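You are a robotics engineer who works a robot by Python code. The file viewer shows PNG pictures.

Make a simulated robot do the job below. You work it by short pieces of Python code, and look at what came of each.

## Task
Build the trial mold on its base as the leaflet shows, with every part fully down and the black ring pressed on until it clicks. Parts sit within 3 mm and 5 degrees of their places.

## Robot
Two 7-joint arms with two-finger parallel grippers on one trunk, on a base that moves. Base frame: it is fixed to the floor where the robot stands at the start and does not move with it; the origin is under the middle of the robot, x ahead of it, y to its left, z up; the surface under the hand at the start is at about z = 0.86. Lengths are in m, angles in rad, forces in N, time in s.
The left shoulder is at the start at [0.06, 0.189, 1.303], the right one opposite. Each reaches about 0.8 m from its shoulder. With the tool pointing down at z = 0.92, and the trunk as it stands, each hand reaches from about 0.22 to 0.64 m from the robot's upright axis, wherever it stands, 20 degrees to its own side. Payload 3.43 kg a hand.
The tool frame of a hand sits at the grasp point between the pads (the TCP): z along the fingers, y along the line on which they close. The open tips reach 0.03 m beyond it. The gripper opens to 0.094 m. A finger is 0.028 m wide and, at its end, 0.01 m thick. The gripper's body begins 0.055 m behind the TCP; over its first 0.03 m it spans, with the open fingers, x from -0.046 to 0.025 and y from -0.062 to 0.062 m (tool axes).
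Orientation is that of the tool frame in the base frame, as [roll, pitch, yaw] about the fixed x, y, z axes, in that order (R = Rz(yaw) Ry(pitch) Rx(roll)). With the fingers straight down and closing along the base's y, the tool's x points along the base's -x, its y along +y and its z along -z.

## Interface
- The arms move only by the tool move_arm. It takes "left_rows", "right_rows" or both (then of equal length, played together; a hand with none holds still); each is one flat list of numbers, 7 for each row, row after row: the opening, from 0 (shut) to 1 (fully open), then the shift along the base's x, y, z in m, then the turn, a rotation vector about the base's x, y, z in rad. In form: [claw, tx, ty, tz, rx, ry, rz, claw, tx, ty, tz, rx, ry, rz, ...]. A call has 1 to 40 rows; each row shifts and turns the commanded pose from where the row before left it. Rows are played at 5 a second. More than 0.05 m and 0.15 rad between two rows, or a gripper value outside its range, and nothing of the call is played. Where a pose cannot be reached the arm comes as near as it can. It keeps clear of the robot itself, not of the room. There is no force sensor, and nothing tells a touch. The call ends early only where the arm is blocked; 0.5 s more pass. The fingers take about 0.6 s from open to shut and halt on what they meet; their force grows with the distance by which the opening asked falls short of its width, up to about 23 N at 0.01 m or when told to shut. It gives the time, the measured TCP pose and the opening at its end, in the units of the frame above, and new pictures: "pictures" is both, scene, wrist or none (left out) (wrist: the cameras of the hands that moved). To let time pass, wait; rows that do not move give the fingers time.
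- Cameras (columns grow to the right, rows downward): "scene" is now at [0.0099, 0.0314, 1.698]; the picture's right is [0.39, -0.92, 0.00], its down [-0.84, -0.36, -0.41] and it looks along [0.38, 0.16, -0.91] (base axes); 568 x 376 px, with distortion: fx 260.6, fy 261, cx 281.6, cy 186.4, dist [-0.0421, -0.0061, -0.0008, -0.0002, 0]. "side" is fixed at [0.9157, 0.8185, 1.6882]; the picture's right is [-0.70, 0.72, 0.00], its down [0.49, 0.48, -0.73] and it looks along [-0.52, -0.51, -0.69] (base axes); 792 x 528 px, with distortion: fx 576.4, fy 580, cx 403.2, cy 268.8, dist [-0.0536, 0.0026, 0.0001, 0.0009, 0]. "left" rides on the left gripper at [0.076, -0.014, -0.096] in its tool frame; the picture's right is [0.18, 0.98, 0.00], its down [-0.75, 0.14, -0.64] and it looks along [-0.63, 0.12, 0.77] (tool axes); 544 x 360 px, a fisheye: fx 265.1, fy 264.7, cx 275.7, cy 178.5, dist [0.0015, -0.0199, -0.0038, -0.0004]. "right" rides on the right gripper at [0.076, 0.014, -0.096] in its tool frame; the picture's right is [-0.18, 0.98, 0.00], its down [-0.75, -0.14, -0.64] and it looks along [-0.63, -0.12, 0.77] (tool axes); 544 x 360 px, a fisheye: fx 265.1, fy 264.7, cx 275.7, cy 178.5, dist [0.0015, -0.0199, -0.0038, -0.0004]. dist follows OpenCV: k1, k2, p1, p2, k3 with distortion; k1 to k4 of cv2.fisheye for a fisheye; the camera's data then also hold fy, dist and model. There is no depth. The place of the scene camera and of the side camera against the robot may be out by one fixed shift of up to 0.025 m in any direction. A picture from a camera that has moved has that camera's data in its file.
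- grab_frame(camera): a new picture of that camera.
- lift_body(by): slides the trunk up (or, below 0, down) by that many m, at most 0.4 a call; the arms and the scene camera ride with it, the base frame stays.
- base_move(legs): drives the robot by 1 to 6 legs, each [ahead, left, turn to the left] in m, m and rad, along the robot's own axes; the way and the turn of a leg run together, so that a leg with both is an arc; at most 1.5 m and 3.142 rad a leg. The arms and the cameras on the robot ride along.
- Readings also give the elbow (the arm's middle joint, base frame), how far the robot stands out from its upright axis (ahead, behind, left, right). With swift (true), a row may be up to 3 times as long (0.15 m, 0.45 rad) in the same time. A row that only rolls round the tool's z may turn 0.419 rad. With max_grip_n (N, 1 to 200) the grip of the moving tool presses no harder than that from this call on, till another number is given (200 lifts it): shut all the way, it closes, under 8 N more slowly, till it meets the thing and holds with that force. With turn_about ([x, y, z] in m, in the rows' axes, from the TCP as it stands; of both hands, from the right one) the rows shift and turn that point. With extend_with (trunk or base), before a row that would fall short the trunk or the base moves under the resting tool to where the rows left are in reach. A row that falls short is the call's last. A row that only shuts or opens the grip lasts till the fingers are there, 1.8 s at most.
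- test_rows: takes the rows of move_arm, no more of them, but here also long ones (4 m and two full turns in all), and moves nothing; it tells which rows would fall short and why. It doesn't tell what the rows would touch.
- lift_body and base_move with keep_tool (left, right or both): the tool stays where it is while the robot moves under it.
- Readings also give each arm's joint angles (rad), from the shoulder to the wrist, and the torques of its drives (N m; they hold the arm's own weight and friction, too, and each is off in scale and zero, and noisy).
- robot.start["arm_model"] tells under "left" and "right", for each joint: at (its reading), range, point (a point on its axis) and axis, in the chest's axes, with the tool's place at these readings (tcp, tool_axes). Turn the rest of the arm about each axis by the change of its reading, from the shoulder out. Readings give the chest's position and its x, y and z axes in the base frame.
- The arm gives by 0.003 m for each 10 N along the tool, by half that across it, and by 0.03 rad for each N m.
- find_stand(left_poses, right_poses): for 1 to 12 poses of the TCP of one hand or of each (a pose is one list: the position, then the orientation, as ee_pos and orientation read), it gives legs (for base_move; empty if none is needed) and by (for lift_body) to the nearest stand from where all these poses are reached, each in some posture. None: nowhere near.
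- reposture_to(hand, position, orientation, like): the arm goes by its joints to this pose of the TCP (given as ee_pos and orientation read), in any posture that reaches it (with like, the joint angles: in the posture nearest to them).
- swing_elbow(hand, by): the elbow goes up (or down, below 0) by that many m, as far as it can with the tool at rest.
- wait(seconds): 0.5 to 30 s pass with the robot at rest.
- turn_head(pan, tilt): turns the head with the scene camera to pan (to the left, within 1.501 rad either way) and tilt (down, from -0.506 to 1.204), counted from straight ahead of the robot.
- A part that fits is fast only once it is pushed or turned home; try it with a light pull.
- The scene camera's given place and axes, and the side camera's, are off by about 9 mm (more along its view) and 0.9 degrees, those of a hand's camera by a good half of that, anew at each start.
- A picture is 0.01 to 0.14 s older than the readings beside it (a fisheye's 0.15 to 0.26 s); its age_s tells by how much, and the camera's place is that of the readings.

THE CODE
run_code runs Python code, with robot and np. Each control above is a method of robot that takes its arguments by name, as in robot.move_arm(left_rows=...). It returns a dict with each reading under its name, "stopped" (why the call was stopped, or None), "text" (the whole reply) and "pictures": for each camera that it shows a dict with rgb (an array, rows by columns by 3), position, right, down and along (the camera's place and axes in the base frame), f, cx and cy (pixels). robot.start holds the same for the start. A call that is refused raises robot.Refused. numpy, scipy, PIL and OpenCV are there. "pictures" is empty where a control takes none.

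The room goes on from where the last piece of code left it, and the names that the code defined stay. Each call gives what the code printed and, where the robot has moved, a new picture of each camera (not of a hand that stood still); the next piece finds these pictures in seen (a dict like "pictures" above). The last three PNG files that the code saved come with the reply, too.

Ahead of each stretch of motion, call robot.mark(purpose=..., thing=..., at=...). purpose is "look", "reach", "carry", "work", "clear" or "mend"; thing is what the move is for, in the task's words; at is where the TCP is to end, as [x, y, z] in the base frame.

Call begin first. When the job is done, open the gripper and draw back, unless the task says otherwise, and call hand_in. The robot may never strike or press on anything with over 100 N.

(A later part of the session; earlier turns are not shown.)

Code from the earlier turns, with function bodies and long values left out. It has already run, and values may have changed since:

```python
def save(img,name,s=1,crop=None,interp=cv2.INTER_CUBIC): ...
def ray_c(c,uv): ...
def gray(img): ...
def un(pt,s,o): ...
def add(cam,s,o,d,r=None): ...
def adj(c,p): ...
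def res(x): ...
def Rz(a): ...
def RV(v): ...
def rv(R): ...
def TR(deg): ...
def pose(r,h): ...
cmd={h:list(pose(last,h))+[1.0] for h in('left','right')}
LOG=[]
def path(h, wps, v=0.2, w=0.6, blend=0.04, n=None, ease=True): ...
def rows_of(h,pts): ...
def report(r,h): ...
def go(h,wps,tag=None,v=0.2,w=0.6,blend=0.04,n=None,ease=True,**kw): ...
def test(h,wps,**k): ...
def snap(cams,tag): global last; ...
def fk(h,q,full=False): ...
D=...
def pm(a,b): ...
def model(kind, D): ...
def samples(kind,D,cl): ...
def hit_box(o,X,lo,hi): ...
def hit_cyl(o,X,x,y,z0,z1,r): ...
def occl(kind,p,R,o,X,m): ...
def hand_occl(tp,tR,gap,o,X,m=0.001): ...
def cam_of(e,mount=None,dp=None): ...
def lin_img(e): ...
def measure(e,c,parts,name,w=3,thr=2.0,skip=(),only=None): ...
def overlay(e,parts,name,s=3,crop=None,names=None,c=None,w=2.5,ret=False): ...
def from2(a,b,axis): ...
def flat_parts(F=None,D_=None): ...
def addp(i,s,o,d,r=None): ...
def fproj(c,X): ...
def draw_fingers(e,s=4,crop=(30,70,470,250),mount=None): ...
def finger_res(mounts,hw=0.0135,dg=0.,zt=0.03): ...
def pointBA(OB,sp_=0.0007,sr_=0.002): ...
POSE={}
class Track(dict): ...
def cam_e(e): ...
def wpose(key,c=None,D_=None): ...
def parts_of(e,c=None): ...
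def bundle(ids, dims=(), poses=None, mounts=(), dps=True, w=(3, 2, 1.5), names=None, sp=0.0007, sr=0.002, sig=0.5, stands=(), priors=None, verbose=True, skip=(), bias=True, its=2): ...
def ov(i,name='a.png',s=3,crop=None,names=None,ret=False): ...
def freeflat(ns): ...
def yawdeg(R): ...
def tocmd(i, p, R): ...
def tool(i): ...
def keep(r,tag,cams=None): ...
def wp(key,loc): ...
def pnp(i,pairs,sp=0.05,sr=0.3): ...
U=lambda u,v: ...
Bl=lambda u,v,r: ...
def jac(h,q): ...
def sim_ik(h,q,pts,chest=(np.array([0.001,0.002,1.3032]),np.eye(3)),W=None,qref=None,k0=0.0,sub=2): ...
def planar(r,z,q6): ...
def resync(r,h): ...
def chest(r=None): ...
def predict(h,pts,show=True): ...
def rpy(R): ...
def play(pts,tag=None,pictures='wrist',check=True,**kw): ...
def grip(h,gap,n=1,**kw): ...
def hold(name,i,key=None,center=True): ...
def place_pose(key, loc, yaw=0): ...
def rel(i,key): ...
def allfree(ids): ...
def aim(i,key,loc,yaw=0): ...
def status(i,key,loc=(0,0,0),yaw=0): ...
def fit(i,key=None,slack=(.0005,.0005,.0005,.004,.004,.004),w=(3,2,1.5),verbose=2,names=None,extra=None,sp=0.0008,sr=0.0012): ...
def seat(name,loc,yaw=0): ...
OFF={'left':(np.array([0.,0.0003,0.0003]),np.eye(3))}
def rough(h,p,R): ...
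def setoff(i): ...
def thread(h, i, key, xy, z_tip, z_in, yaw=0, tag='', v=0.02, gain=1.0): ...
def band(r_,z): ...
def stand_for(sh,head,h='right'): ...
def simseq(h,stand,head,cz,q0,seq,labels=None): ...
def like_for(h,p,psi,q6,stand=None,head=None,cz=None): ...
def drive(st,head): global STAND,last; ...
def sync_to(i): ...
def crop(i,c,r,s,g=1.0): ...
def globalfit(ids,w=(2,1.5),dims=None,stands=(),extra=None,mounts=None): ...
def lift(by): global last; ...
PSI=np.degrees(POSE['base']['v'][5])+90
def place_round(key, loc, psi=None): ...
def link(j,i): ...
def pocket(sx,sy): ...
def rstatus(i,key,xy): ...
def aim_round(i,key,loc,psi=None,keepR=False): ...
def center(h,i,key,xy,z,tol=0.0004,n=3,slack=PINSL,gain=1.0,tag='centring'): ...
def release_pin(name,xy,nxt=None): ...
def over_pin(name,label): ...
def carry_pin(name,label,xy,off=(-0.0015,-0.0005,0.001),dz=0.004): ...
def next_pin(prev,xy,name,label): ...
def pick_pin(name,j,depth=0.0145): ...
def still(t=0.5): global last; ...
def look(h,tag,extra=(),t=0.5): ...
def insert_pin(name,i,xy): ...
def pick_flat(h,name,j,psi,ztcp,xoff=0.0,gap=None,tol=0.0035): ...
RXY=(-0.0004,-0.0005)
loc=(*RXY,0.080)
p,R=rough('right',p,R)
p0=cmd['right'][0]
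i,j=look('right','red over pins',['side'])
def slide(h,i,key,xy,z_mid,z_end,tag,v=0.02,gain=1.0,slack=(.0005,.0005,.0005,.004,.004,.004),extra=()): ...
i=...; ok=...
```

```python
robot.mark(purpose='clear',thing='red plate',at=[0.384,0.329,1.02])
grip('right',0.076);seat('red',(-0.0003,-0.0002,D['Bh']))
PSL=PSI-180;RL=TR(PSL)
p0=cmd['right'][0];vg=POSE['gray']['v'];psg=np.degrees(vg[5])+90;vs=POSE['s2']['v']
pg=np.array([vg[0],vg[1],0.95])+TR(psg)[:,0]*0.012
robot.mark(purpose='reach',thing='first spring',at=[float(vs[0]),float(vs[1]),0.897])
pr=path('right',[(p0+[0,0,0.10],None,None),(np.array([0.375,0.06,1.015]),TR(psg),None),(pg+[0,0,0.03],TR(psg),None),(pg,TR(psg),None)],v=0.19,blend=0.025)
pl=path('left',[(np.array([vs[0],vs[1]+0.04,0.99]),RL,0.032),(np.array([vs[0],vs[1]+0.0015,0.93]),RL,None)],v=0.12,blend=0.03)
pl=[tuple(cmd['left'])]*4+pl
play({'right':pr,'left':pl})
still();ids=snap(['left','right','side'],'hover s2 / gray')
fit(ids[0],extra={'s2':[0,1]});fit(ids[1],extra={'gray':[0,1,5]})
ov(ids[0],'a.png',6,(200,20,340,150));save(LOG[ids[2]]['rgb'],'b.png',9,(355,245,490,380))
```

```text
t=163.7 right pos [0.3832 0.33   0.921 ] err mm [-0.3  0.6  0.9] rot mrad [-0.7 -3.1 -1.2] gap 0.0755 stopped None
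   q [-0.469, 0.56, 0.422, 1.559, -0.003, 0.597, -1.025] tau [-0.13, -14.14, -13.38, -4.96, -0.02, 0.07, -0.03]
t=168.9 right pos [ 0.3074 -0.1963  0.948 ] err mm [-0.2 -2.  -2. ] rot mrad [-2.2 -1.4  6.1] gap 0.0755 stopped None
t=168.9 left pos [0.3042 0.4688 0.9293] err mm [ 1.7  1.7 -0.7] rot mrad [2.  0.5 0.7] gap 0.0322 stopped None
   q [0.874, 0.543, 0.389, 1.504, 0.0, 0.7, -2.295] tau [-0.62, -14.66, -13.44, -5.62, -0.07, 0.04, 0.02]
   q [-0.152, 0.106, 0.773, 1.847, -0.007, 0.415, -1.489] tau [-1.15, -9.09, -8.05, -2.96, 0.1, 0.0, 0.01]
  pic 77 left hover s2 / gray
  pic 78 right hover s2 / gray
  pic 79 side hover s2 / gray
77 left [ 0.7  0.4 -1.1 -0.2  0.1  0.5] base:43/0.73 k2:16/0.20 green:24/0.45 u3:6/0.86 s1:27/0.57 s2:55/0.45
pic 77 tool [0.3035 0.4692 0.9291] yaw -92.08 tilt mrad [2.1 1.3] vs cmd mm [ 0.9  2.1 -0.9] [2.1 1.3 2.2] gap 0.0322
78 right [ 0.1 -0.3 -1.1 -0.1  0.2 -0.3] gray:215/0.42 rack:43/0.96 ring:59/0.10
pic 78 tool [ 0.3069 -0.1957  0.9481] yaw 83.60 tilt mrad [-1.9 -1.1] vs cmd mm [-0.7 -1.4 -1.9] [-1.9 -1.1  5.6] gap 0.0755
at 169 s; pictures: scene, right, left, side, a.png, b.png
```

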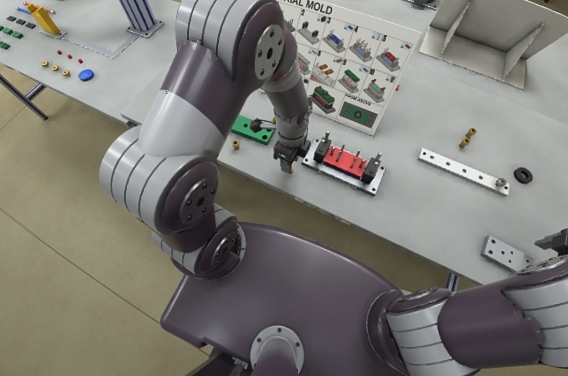

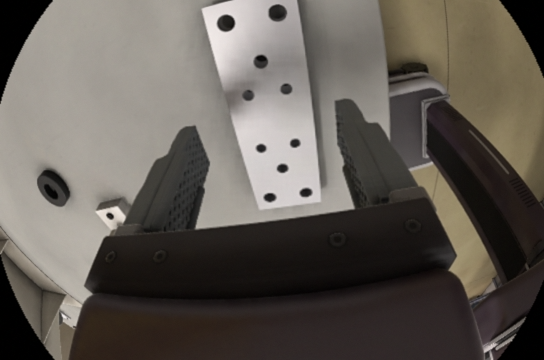

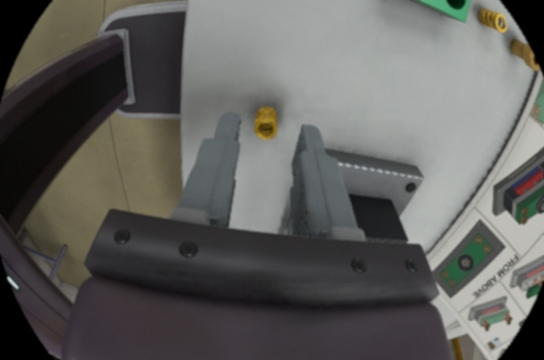

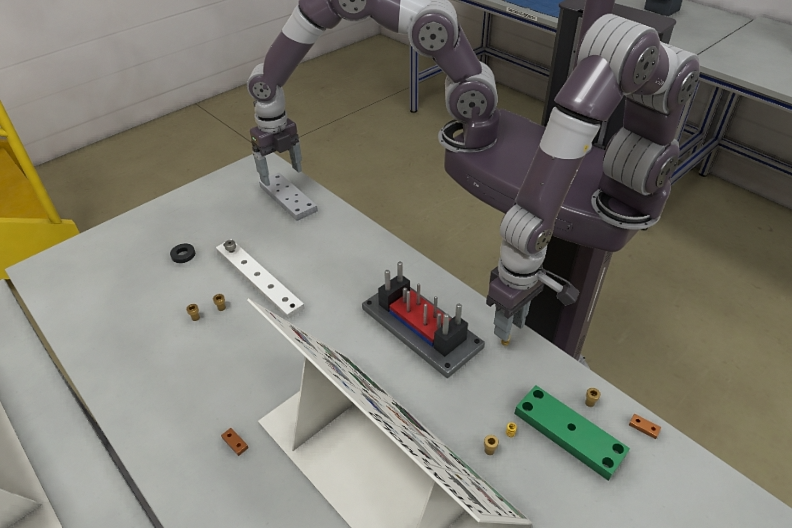

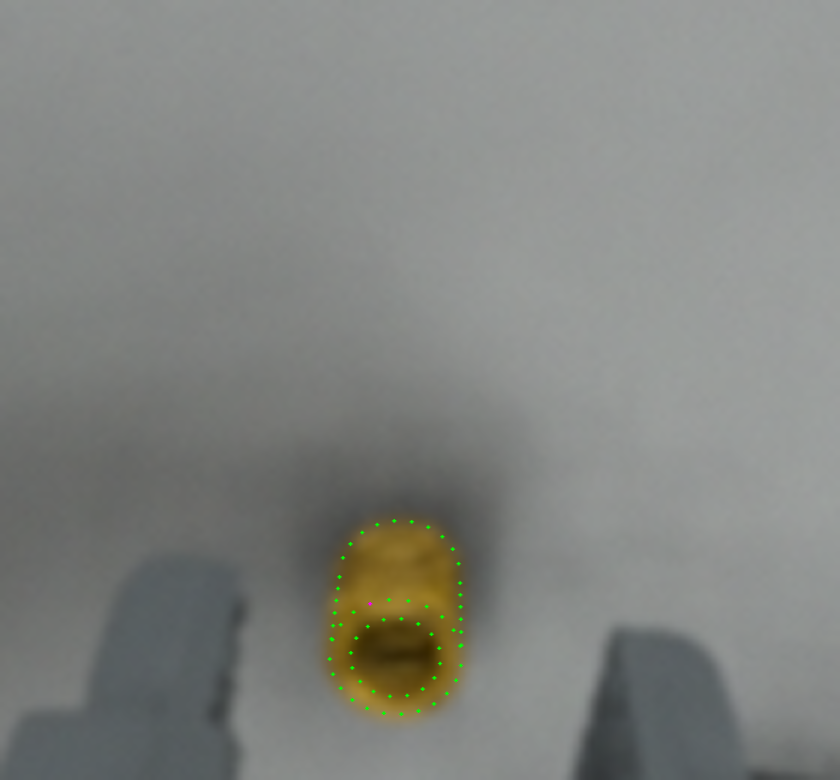

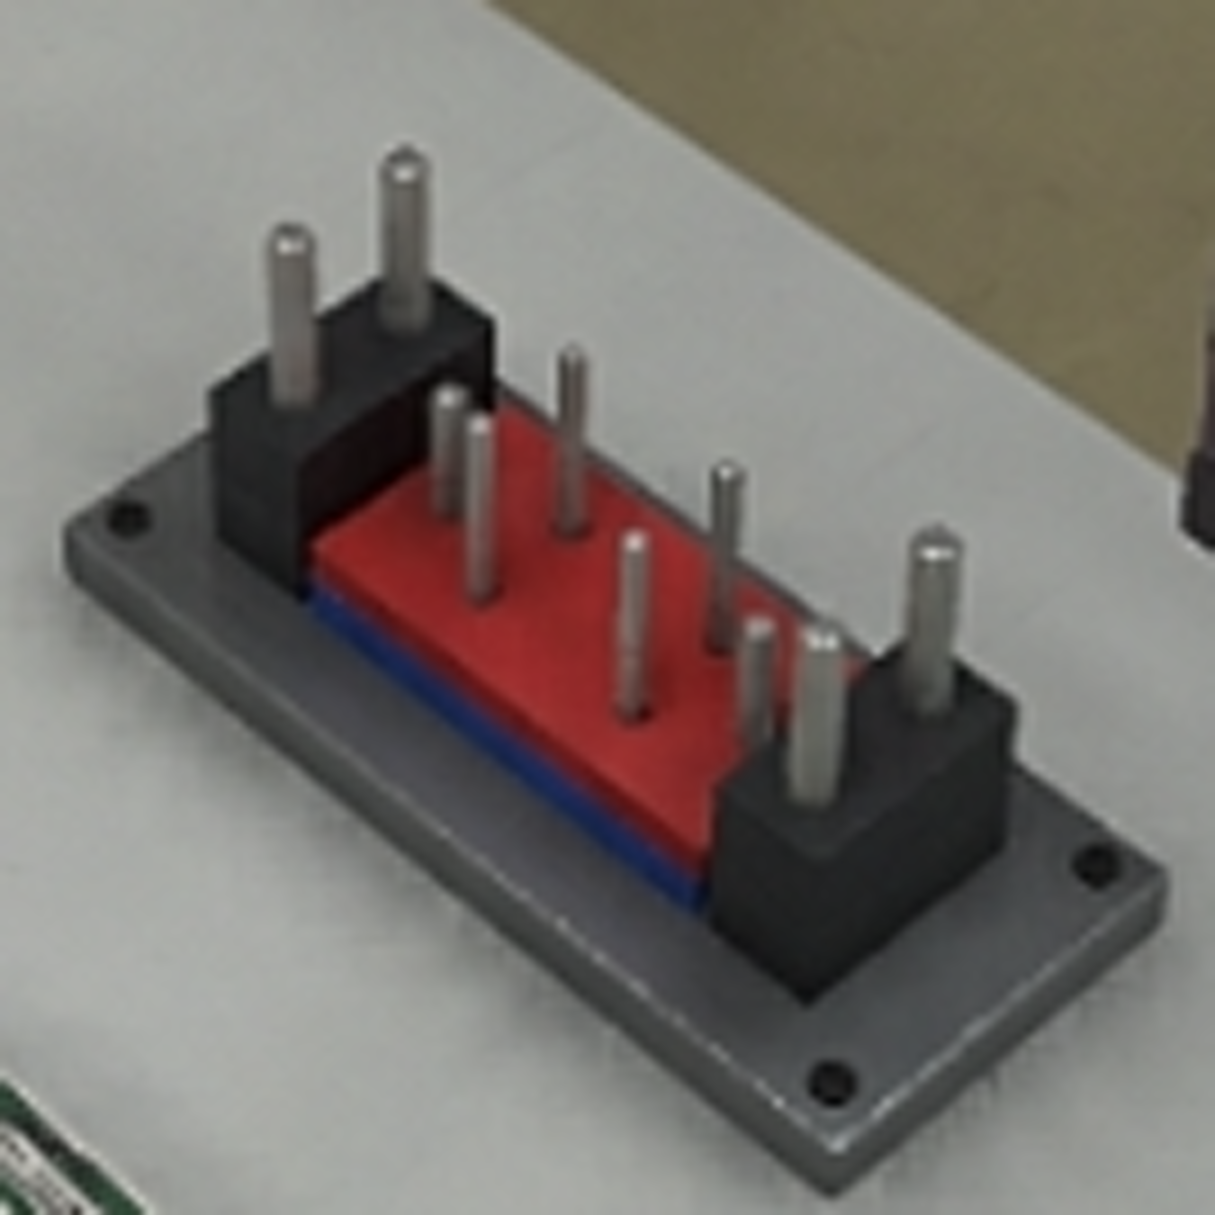

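```python
D['sr']=0.0074
sd=bundle([25,41,46,67,77,79],dims=['sr','si','sh'],poses={'s2':[0,1],'s1':[0,1]},w=(2.5,2,1.5),sp=0.0008,sr=0.001,verbose=1)
i=pick_flat('left','s2',77,PSL,D['zt']+0.038,xoff=-0.0015)
def square(key):
    q=POSE[key];z=q['Q'][:,2].copy();z2=np.array([z[0],0,z[2]]);z2/=np.linalg.norm(z2);q['Q']=RV(np.cross(z,z2))@q['Q'];q['v'][1]=-0.0002
square('s2_h')
def carry_round(h,name,label,xy,z,R,vias,off=(0,0,0),zend=None,v=0.18,blend=0.022,extra=(),slack=(.001,.0005,.0005,.008,.008,.008)):
    key=name+'_h';_,pb,Rb=wpose('base');p=pb+Rb@np.array([*xy,z])-R@POSE[key]['v'][:3]-np.array(off)
    robot.mark(purpose='carry',thing=label,at=[float(p[0]),float(p[1]),float(p[2] if zend is None else zend)])
    go(h,[(np.array(a(p),float),R if k else None,None) for k,a in enumerate(vias)]+[(p,R,None)],v=v,blend=blend)
    i=look(h,name+' over place',extra);i0=i if np.isscalar(i) else i[0];fit(i0,key,slack=slack);rstatus(i0,key,np.array(xy));return i
p0=cmd['left'][0]
i=carry_round('left','s2','first spring',(0,-D['gy']),0.078,RL,[lambda p:p0+[0,0,0.1],lambda p:(0.32,0.33,1.005),lambda p:np.r_[p[:2],1.005]],off=(0.0005,0.001,-0.0003),zend=0.936)
ov(i,'a.png',6,(190,10,370,170))
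```

```text
25 left [ 0.1  1.8 -0.2  0.2  0.3  0.1] 0.28
41 right [-0.3 -0.3  0.3 -0.1 -0.1  0. ] 0.33
46 right [ 0.7 -0.8 -0.7  0.1  0.4 -0.7] 0.26
67 right [-0.4  0.6 -0.1 -0.1 -0.2  0.7] 0.23
77 left [ 0.9  0.4 -1.2 -0.1  0.1  0.2] 0.4
79 side [-0. -0.  0. -0.  0. -0.] 0.21
sr=7.25(0.08) si=4.98(0.07) sh=20.91(0.19)
t=170.7 left pos [0.303  0.4668 0.8976] err mm [ 1.6  1.7 -0.7] rot mrad [2.1 2.5 0.7] gap 0.0322 stopped None
   q [-0.159, 0.182, 0.82, 1.81, -0.009, 0.332, -1.48] tau [-1.41, -10.37, -8.05, -1.94, 0.14, -0.1, -0.02]
  pic 80 left at s2
80 left [-0.5 -0.1 -0.3 -0.   0.1  0.1] base:41/0.40 k2:5/0.72 green:23/0.47 s2:56/0.24
pic 80 tool [0.3028 0.4668 0.8982] yaw -92.15 tilt mrad [3.2 1.1] vs cmd mm [ 1.4  1.7 -0.1] [3.2 1.1 1. ] gap 0.0322
bottom in tool [-0.0017  0.0003  0.0389]
t=171.9 left pos [0.3031 0.4664 0.8976] err mm [ 1.7  1.3 -0.7] rot mrad [4.1 2.4 0.7] gap 0.0132 stopped None
   q [-0.161, 0.182, 0.82, 1.81, -0.012, 0.332, -1.475] tau [-0.99, -9.53, -8.39, -2.42, 0.17, 0.11, -0.04]
s2_h [-0.0017  0.      0.0389]
t=174.4 left pos [0.383  0.287  0.9949] err mm [0.6 1.  0. ] rot mrad [4.1 2.4 0.7] gap 0.0132 stopped None
   q [-0.555, 0.415, 0.48, 1.395, -0.005, 0.852, -1.089] tau [-1.13, -13.89, -9.69, -4.14, 0.16, -0.05, -0.06]
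  pic 81 left s2 over place
81 left [-0.8 -0.8 -0.7  0.4 -0.6 -0.3] base:61/0.85 k1:8/0.23 red:84/0.20 rack:24/0.97 s2:25/0.37 e1:41/0.24 e2:43/0.46 e3:40/0.71 e4:44/0.31
pic 81 tool [0.3828 0.2875 0.995 ] yaw -92.12 tilt mrad [ 4.1 -0.2] vs cmd mm [0.4 1.5 0.1] [ 4.1 -0.2  1.5] gap 0.0132
pic 81 s2_h: off mm [0.05 0.59] z 78.45 lean mrad [ 1.1 -1. ] in hand [-1.7 -0.  38.9  1.1 -0.   0. ]
at 175 s; pictures: scene, left, side, a.png
```

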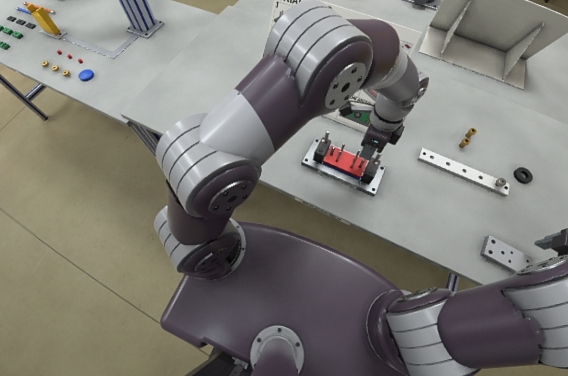

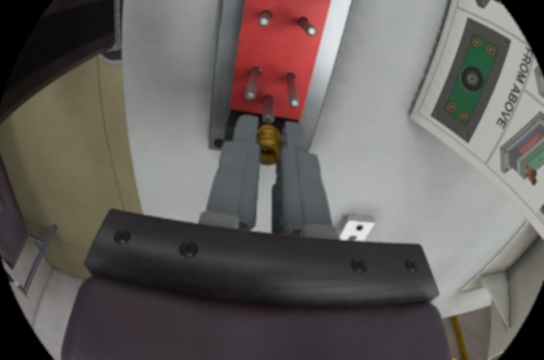

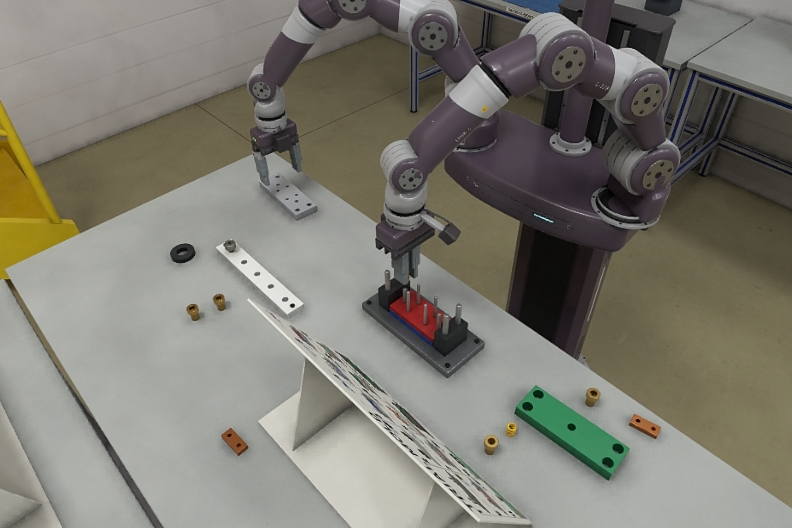

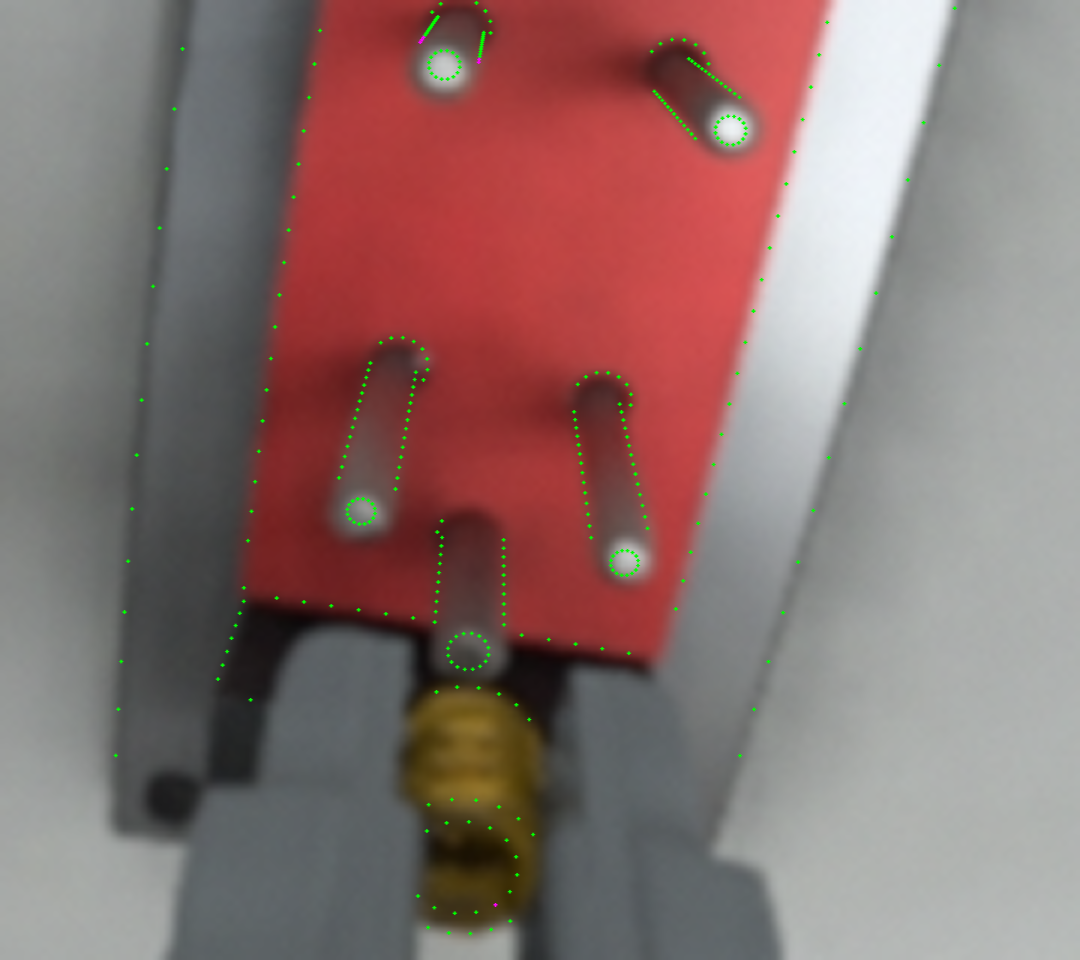

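```python
def rslide(h,i,key,xy,z_mid,z_end,tag,v=0.02,gain=1.0,slack=(.0005,.0005,.0005,.006,.006,.006),extra=()):
    p_,_=rel(i,key);Rb=wpose('base')[2];d=Rb@np.r_[(np.array(xy)-p_[:2])*gain,0];p0=LOG[i]['cmd'][0]
    wps=[(p0+d+[0,0,z_end-p_[2]],None,None)]
    if z_mid is not None: wps=[(p0+d+[0,0,z_mid-p_[2]],None,None)]+wps
    go(h,wps,v=v,blend=0.001)
    j=look(h,tag,extra);j0=j if np.isscalar(j) else j[0]
    v0=POSE[key]['v'].copy();fit(j0,key,slack=slack);p_,z=rstatus(j0,key,np.array(xy));slip=POSE[key]['v']-v0;print('slip',(slip*1e3).round(1))
    return j0,(abs(p_[2]-z_end)<0.0022 and np.abs(slip[:3]).max()<0.001 and np.abs(slip[3:]).max()<0.015)
ZR=D['Bh']+D['Rh']
robot.mark(purpose='work',thing='first spring onto its guide pin',at=[0.383,0.286,0.937])
i,ok=rslide('left',81,'s2_h',(0,-0.0443),0.074,0.047,'s2 threaded',v=0.03)
ov(i,'a.png',6,(190,10,370,170))
```

```text
t=176.9 left pos [0.3832 0.2866 0.9637] err mm [0.8 1.5 0.3] rot mrad [4.1 2.4 0.7] gap 0.0132 stopped None
   q [-0.555, 0.464, 0.513, 1.388, -0.003, 0.778, -1.089] tau [-1.06, -13.86, -9.8, -3.9, 0.12, -0.04, -0.03]
  pic 82 left s2 threaded
82 left [ 0.3 -0.2 -0.2  0.7 -1.  -0.1] base:33/1.05 k1:4/0.57 red:74/0.24 s2:27/0.31 e1:40/0.24 e2:43/0.37 e3:41/0.62 e4:43/0.13
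pic 82 tool [0.383  0.2869 0.9634] yaw -92.09 tilt mrad [5.8 0.5] vs cmd mm [ 0.6  1.8 -0.1] [5.8 0.5 2. ] gap 0.0132
pic 82 s2_h: off mm [0.27 0.36] z 46.79 lean mrad [ 2.  -2.5] in hand [-1.7  0.  38.9  1.2 -0.2  0. ]
slip [-0.   0.   0.   0.1 -0.1  0. ]
at 177 s; pictures: scene, left, side, a.png
```

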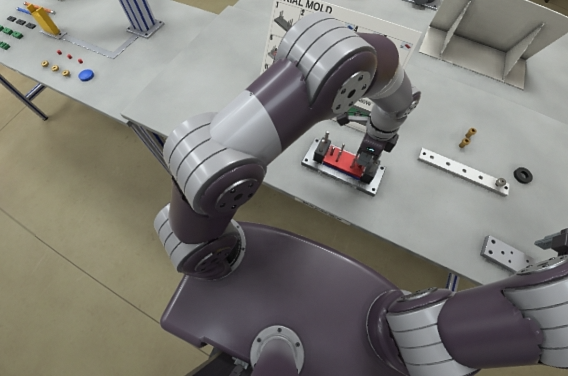

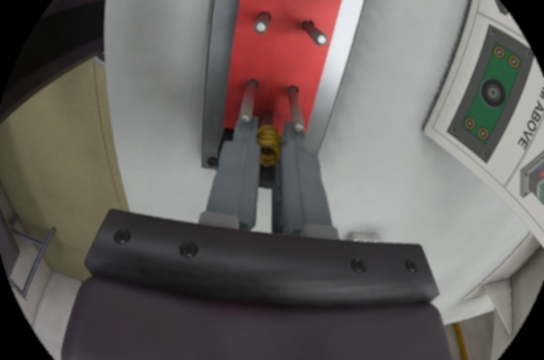

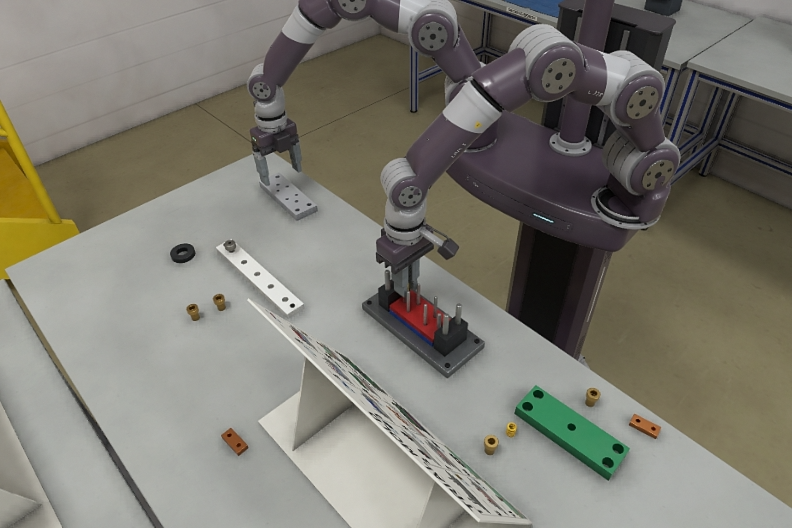

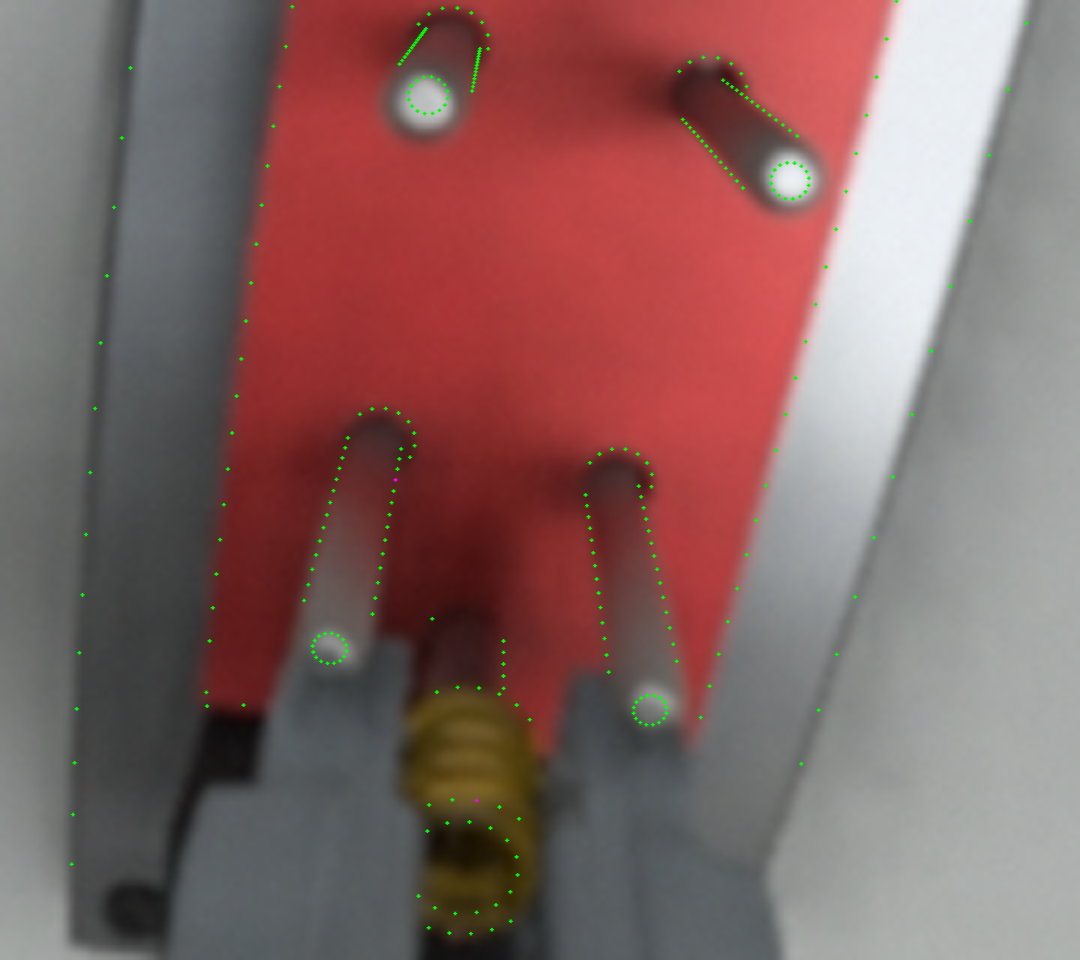

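```python
def on_finger(i,uv,y):
    c=cam_e(LOG[i]);o=c['tR'].T@(c['position']-c['tp']);d=c['tR'].T@(c['R']@ray_c(c,uv)[0]);return o+d*(y-o[1])/d[1]
for pt in((331,163),(384,284),(349,357),(358,368),(325,495)): print(pt,on_finger(1,un(pt,3.3,(80,80)),-0.048))
for pt in((898,62),(903,203),(930,280),(928,293),(975,410)): print(pt,on_finger(1,un(pt,3.3,(80,80)),0.048))
save(np.clip(255*(LOG[31]['rgb']/255.)**0.6,0,255).astype(np.uint8),'a.png',7,(110,115,230,240))
save(np.clip(255*(LOG[79]['rgb']/255.)**0.7,0,255).astype(np.uint8),'b.png',12,(480,280,550,355))
```

```text
(331, 163) [ 0.0134 -0.048   0.0298]
(384, 284) [-0.0137 -0.048   0.0304]
(349, 357) [-0.0113 -0.048   0.0071]
(358, 368) [-0.0147 -0.048   0.008 ]
(325, 495) [-0.0166 -0.048  -0.0183]
(898, 62) [0.0137 0.048  0.0302]
(903, 203) [-0.0131  0.048   0.0296]
(930, 280) [-0.0165  0.048   0.0114]
(928, 293) [-0.02    0.048   0.0124]
(975, 410) [-0.0198  0.048  -0.0151]
at 177 s; pictures: a.png, b.png
```

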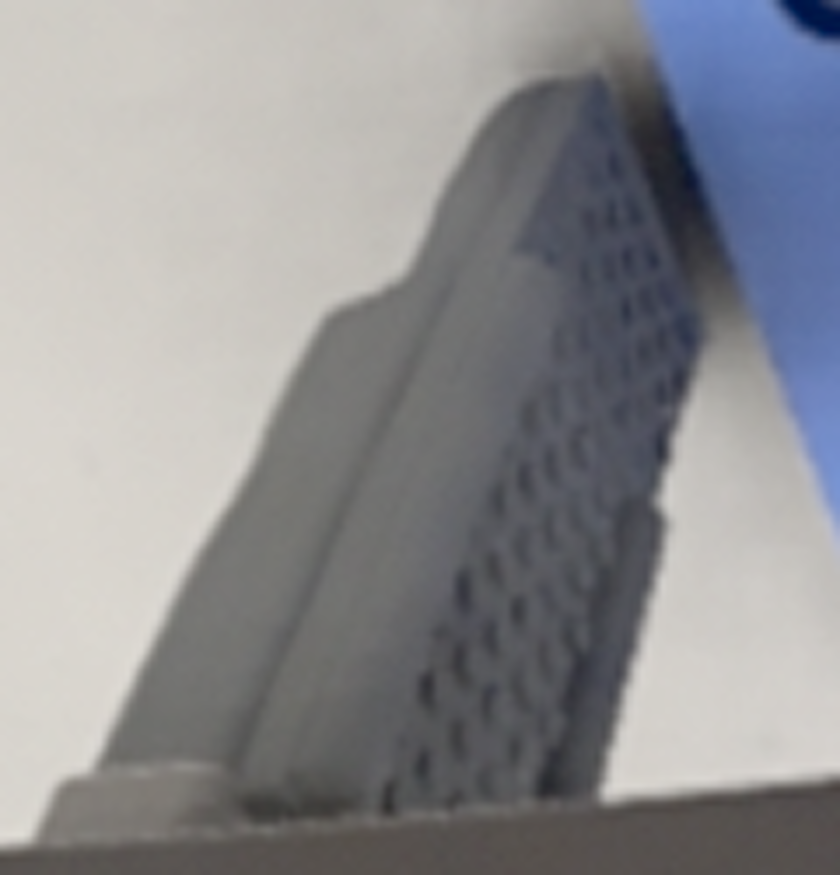

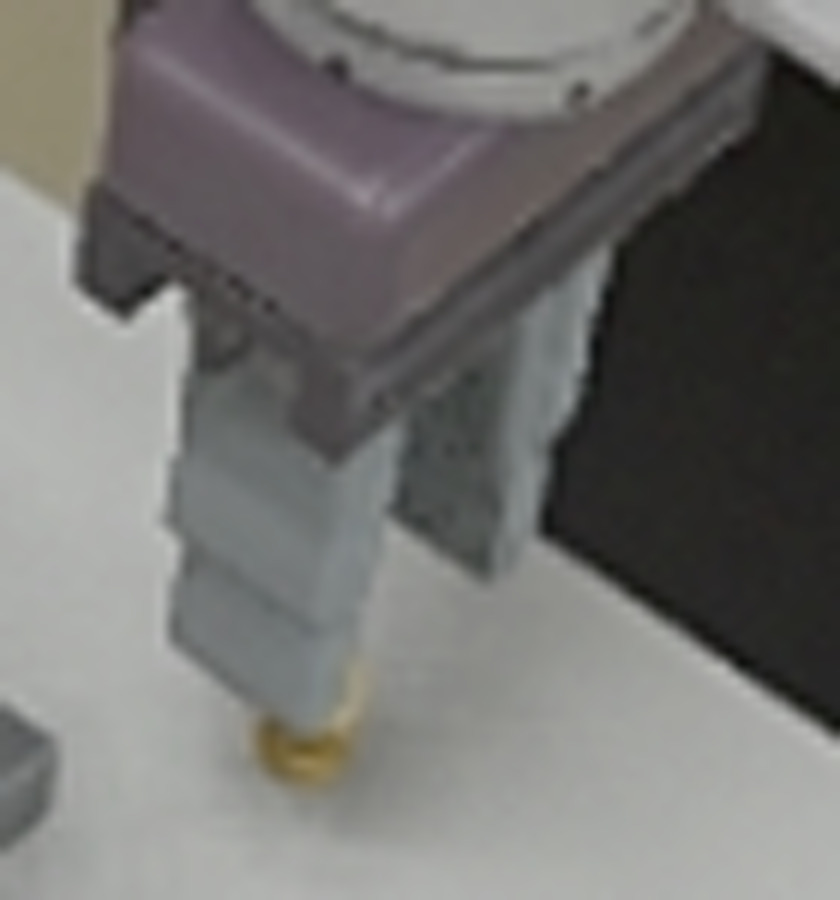

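```python
i,ok=rslide('left',82,'s2_h',(0,-0.0447),0.043,ZR+0.0005,'s2 down',v=0.03)
ov(i,'a.png',6,(190,10,370,170))
```

```text
t=179.3 left pos [0.3829 0.2845 0.9378] err mm [0.8 0.2 0.4] rot mrad [ 7.1  1.3 -0.3] gap 0.0132 stopped None
   q [-0.56, 0.506, 0.538, 1.379, -0.007, 0.721, -1.082] tau [-2.17, -13.27, -9.32, -3.7, 0.42, 0.1, -0.02]
  pic 83 left s2 down
83 left [ 0.5 -0.  -0.1  0.9 -0.4 -0.6] base:41/0.87 k1:6/0.45 red:66/0.21 s2:11/0.63 e1:38/0.24 e2:42/0.59 e3:40/0.53 e4:41/0.24
pic 83 tool [0.3823 0.2861 0.9378] yaw -92.18 tilt mrad [ 4.3 -1.3] vs cmd mm [0.2 1.8 0.4] [ 4.3 -1.3  0.5] gap 0.0132
pic 83 s2_h: off mm [-0.4  -0.12] z 21.24 lean mrad [ 0.  -0.9] in hand [-1.8 -0.  38.9  1.2 -0.3  0. ]
slip [-0.  -0.  -0.  -0.  -0.2  0. ]
at 180 s; pictures: scene, left, side, a.png
```

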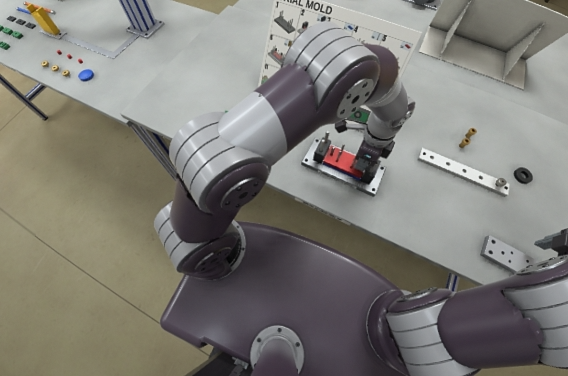

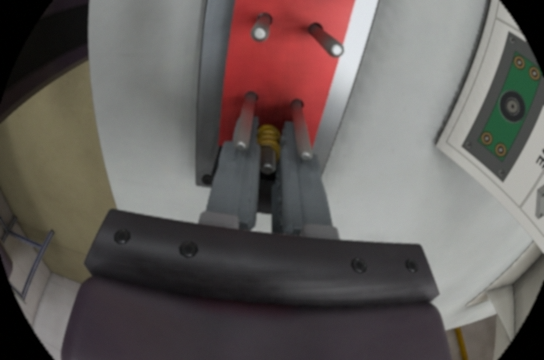

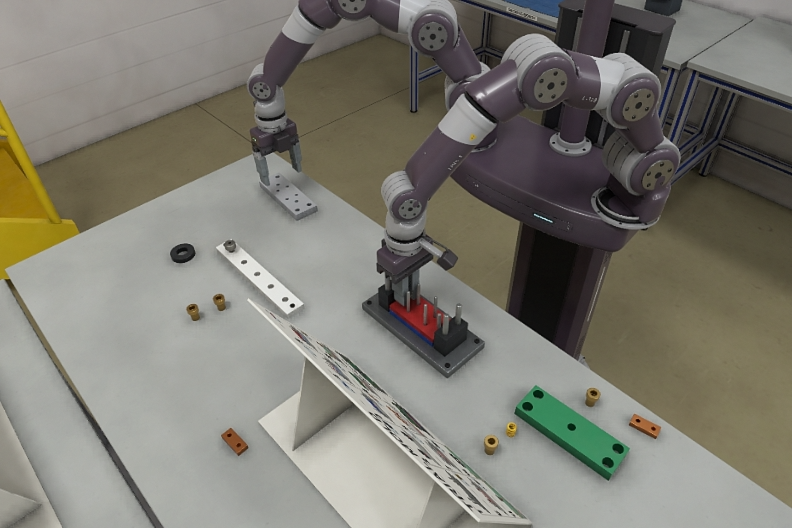

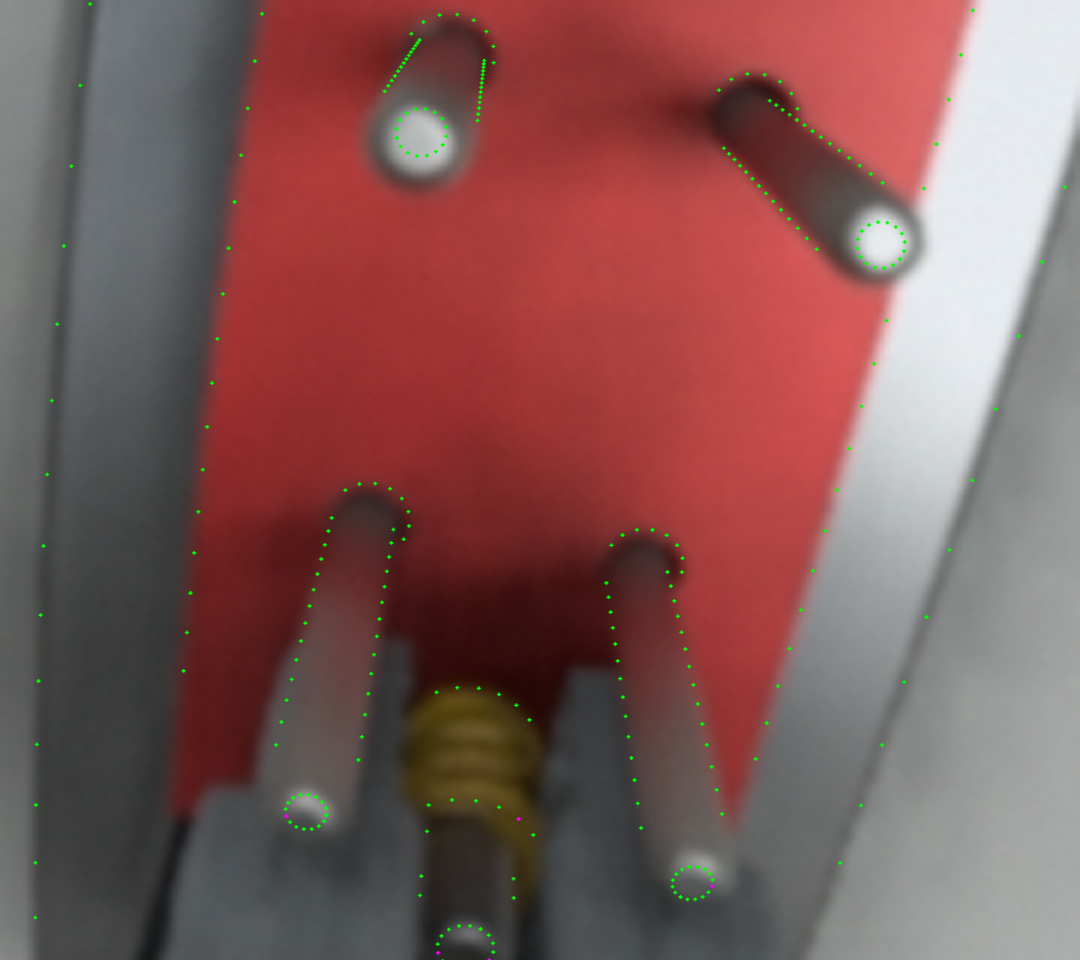

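```python
robot.mark(purpose='clear',thing='first spring',at=[0.383,0.285,1.005])
grip('left',0.026);seat('s2',(0,-D['gy'],ZR))
p0=cmd['left'][0];vs=POSE['s1']['v']
robot.mark(purpose='reach',thing='second spring',at=[float(vs[0]),float(vs[1]),0.897])
go('left',[(p0+[0,-0.0007,0.045],None,None)],v=0.06)
go('left',[(p0+[0,-0.0007,0.075],None,None),(np.array([0.41,0.52,1.01]),RL,None),(np.array([vs[0],vs[1]-0.002,0.97]),RL,None),(np.array([vs[0]-0.001,vs[1]-0.003,0.93]),RL,None)],v=0.18,blend=0.02)
j=look('left','hover s1');fit(j,extra={'s1':[0,1]})
i=pick_flat('left','s1',j,PSL,D['zt']+0.038,xoff=0.0012);square('s1_h')
p0=cmd['left'][0]
i=carry_round('left','s1','second spring',(0,D['gy']),0.078,RL,[lambda p:p0+[0,0,0.07],lambda p:(0.41,0.49,1.018),lambda p:np.r_[p[:2],1.02]],off=(0.0005,0.0015,0),zend=0.936)
ov(i,'a.png',6,(190,10,370,170))
```

```text
t=180.3 left pos [0.3813 0.2856 0.9384] err mm [-0.8  1.3  1. ] rot mrad [-0.1 -3.6 -0.3] gap 0.0264 stopped None
   q [-0.559, 0.501, 0.541, 1.384, -0.002, 0.712, -1.089] tau [-0.62, -13.44, -10.01, -3.94, 0.22, 0.02, -0.06]
t=181.8 left pos [0.3831 0.284  0.983 ] err mm [1.  0.4 0.6] rot mrad [-1.1 -3.6 -0.3] gap 0.0264 stopped None
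   q [-0.56, 0.433, 0.494, 1.395, 0.0, 0.815, -1.087] tau [-1.16, -13.3, -9.9, -4.2, 0.13, 0.05, -0.01]
t=184.9 left pos [0.4472 0.5842 0.9305] err mm [0.3 0.8 0.5] rot mrad [ 2.1  1.5 -0.3] gap 0.0264 stopped None
   q [0.141, 0.574, 0.511, 1.319, -0.002, 0.737, -1.787] tau [-1.15, -15.23, -9.8, -3.75, 0.08, -0.08, -0.01]
  pic 84 left hover s1
84 left [ 0.9 -0.4 -0.5  0.1 -0.3 -0.2] green:86/0.29 u3:63/0.30 u4:75/0.26 s1:53/0.49
pic 84 tool [0.4465 0.5839 0.93  ] yaw -92.23 tilt mrad [0.5 1.3] vs cmd mm [-0.4  0.5  0. ] [ 0.5  1.3 -0.5] gap 0.0264
t=186.8 left pos [0.4479 0.5845 0.8971] err mm [-0.6 -0.5 -0.2] rot mrad [ 2.1  1.5 -2.3] gap 0.0264 stopped None
   q [0.145, 0.646, 0.532, 1.286, -0.002, 0.677, -1.791] tau [-1.37, -15.57, -9.76, -3.44, 0.13, -0.1, -0.03]
  pic 85 left at s1
85 left [ 0.  -0.1  0.4  0.1 -0.4 -1.7] green:84/0.32 u3:46/0.30 u4:31/0.41 s1:58/0.28
pic 85 tool [0.4477 0.5859 0.8963] yaw -92.23 tilt mrad [1.8 2.1] vs cmd mm [-0.8  0.9 -1. ] [ 1.8  2.1 -0.4] gap 0.0264
bottom in tool [0.0002 0.0003 0.0369]
t=187.8 left pos [0.4487 0.5866 0.8973] err mm [ 0.2  1.6 -0. ] rot mrad [ 4.1  1.4 -0.3] gap 0.0137 stopped None
   q [0.145, 0.648, 0.531, 1.285, -0.003, 0.681, -1.791] tau [-1.27, -15.24, -9.89, -3.69, 0.11, -0.04, -0.03]
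s1_h [0.0002 0.     0.0369]
t=190.6 left pos [0.3872 0.3717 0.9904] err mm [ 1.5  0.2 -2.2] rot mrad [ 4.1  3.4 -0.3] gap 0.0137 stopped None
   q [-0.368, 0.314, 0.525, 1.527, -0.002, 0.775, -1.278] tau [-1.46, -12.91, -9.42, -3.82, 0.14, -0.05, -0.04]
  pic 86 left s1 over place
86 left [ 1.   0.1 -0.1  0.7 -1.   0.9] base:175/0.40 k1:5/0.16 k2:71/0.27 red:21/0.56 s1:29/0.56 s2:17/0.56 e2:30/0.23
pic 86 tool [0.3859 0.372  0.9921] yaw -92.19 tilt mrad [2.6 3.1] vs cmd mm [ 0.1  0.5 -0.5] [2.6 3.1 0.3] gap 0.0137
pic 86 s1_h: off mm [-0.44 -0.64] z 77.49 lean mrad [3.2 0.7] in hand [ 0.5 -0.2 37.  -0.  -1.4  0. ]
at 191 s; pictures: scene, left, side, a.png
```

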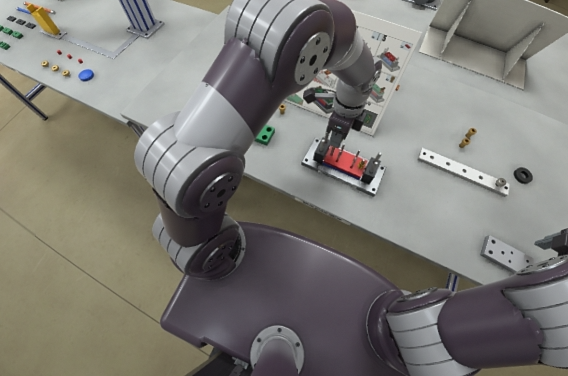

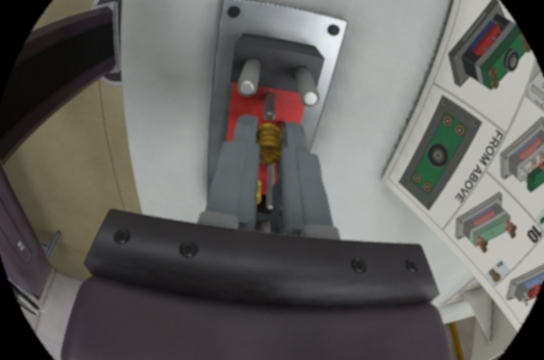

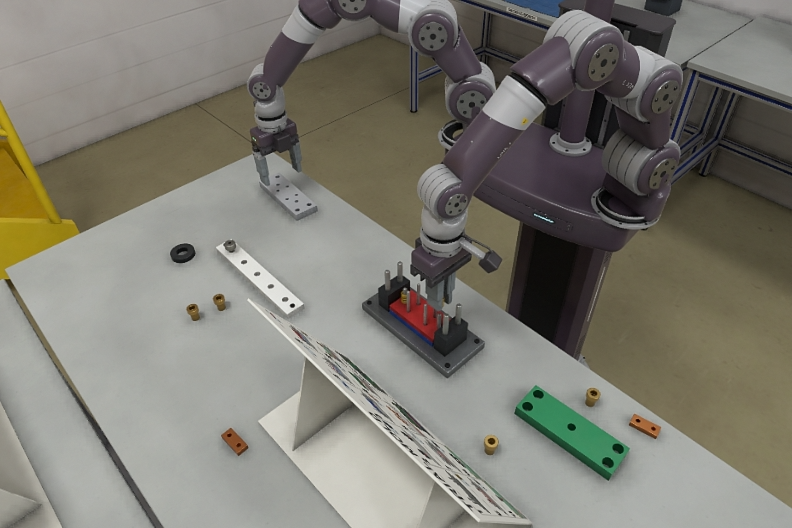

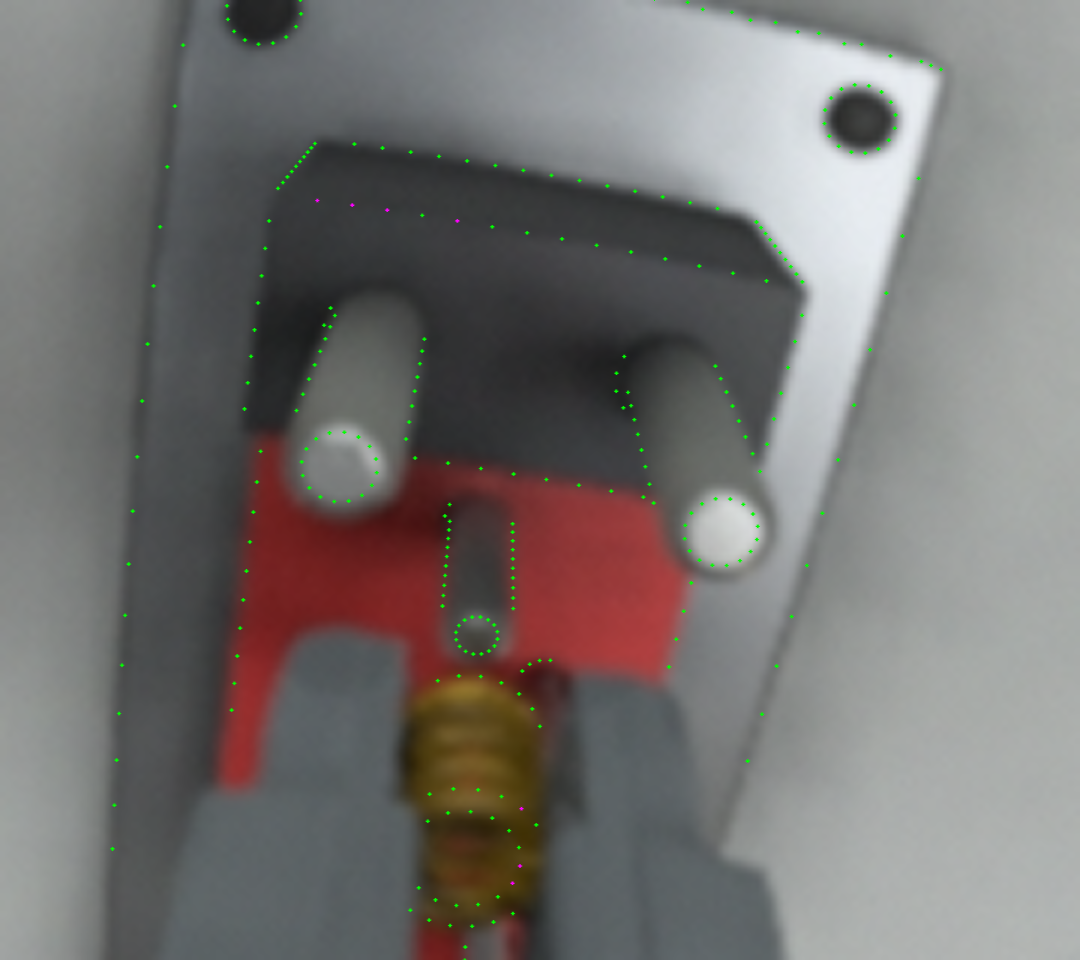

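```python
robot.mark(purpose='work',thing='second spring onto its guide pin',at=[0.386,0.372,0.935])
i,ok=rslide('left',86,'s1_h',(0,0.0437),0.07,0.047,'s1 threaded',v=0.03,gain=0.7)
p_,_=rel(i,'s1_h')
if ok and abs(p_[1]-0.0437)<0.0012:
    i,ok=rslide('left',i,'s1_h',(0,0.0437),0.044,ZR+0.0005,'s1 down',v=0.03,gain=0.7)
ov(i,'a.png',5,(170,10,390,190))
```

```text
t=193.3 left pos [0.3874 0.3731 0.9616] err mm [ 1.4  1.4 -0.5] rot mrad [ 4.1  1.4 -0.3] gap 0.0137 stopped None
   q [-0.365, 0.363, 0.56, 1.52, -0.003, 0.7, -1.281] tau [-1.49, -12.81, -9.49, -3.54, 0.13, 0.01, -0.03]
  pic 87 left s1 threaded
87 left [-0.2  0.5 -0.5  1.1 -0.6  0.8] base:156/0.35 k2:72/0.21 red:11/0.52 s1:27/0.48 s2:4/0.15 e2:20/0.64
pic 87 tool [0.3864 0.3733 0.9619] yaw -92.12 tilt mrad [3.  1.9] vs cmd mm [ 0.3  1.5 -0.3] [3.  1.9 1.5] gap 0.0137
pic 87 s1_h: off mm [0.06 0.8 ] z 47.39 lean mrad [2.  0.1] in hand [ 0.4 -0.2 36.8  0.  -1.4  0. ]
slip [-0.2 -0.  -0.1  0.   0.1  0. ]
t=195.7 left pos [0.3868 0.3718 0.9371] err mm [0.8 0.6 1.6] rot mrad [ 2.1  1.5 -2.3] gap 0.0137 stopped None
   q [-0.365, 0.412, 0.585, 1.504, -0.002, 0.641, -1.283] tau [-0.52, -10.91, -8.09, -3.02, 0.04, -0.19, -0.06]
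  pic 88 left s1 down
88 left [ 0.5 -0.  -0.   1.  -0.7 -0.2] base:156/0.49 k2:73/0.32 red:6/0.25 s1:13/0.22 e2:5/0.37
pic 88 tool [0.3867 0.373  0.9367] yaw -92.11 tilt mrad [2.5 2.4] vs cmd mm [0.7 1.8 1.2] [2.5 2.4 1.7] gap 0.0137
pic 88 s1_h: off mm [0.27 0.67] z 22.09 lean mrad [2.1 1.3] in hand [ 0.6 -0.3 37.  -0.4 -2.   0. ]
slip [ 0.2 -0.1  0.1 -0.4 -0.6  0. ]
at 196 s; pictures: scene, left, side, a.png
```

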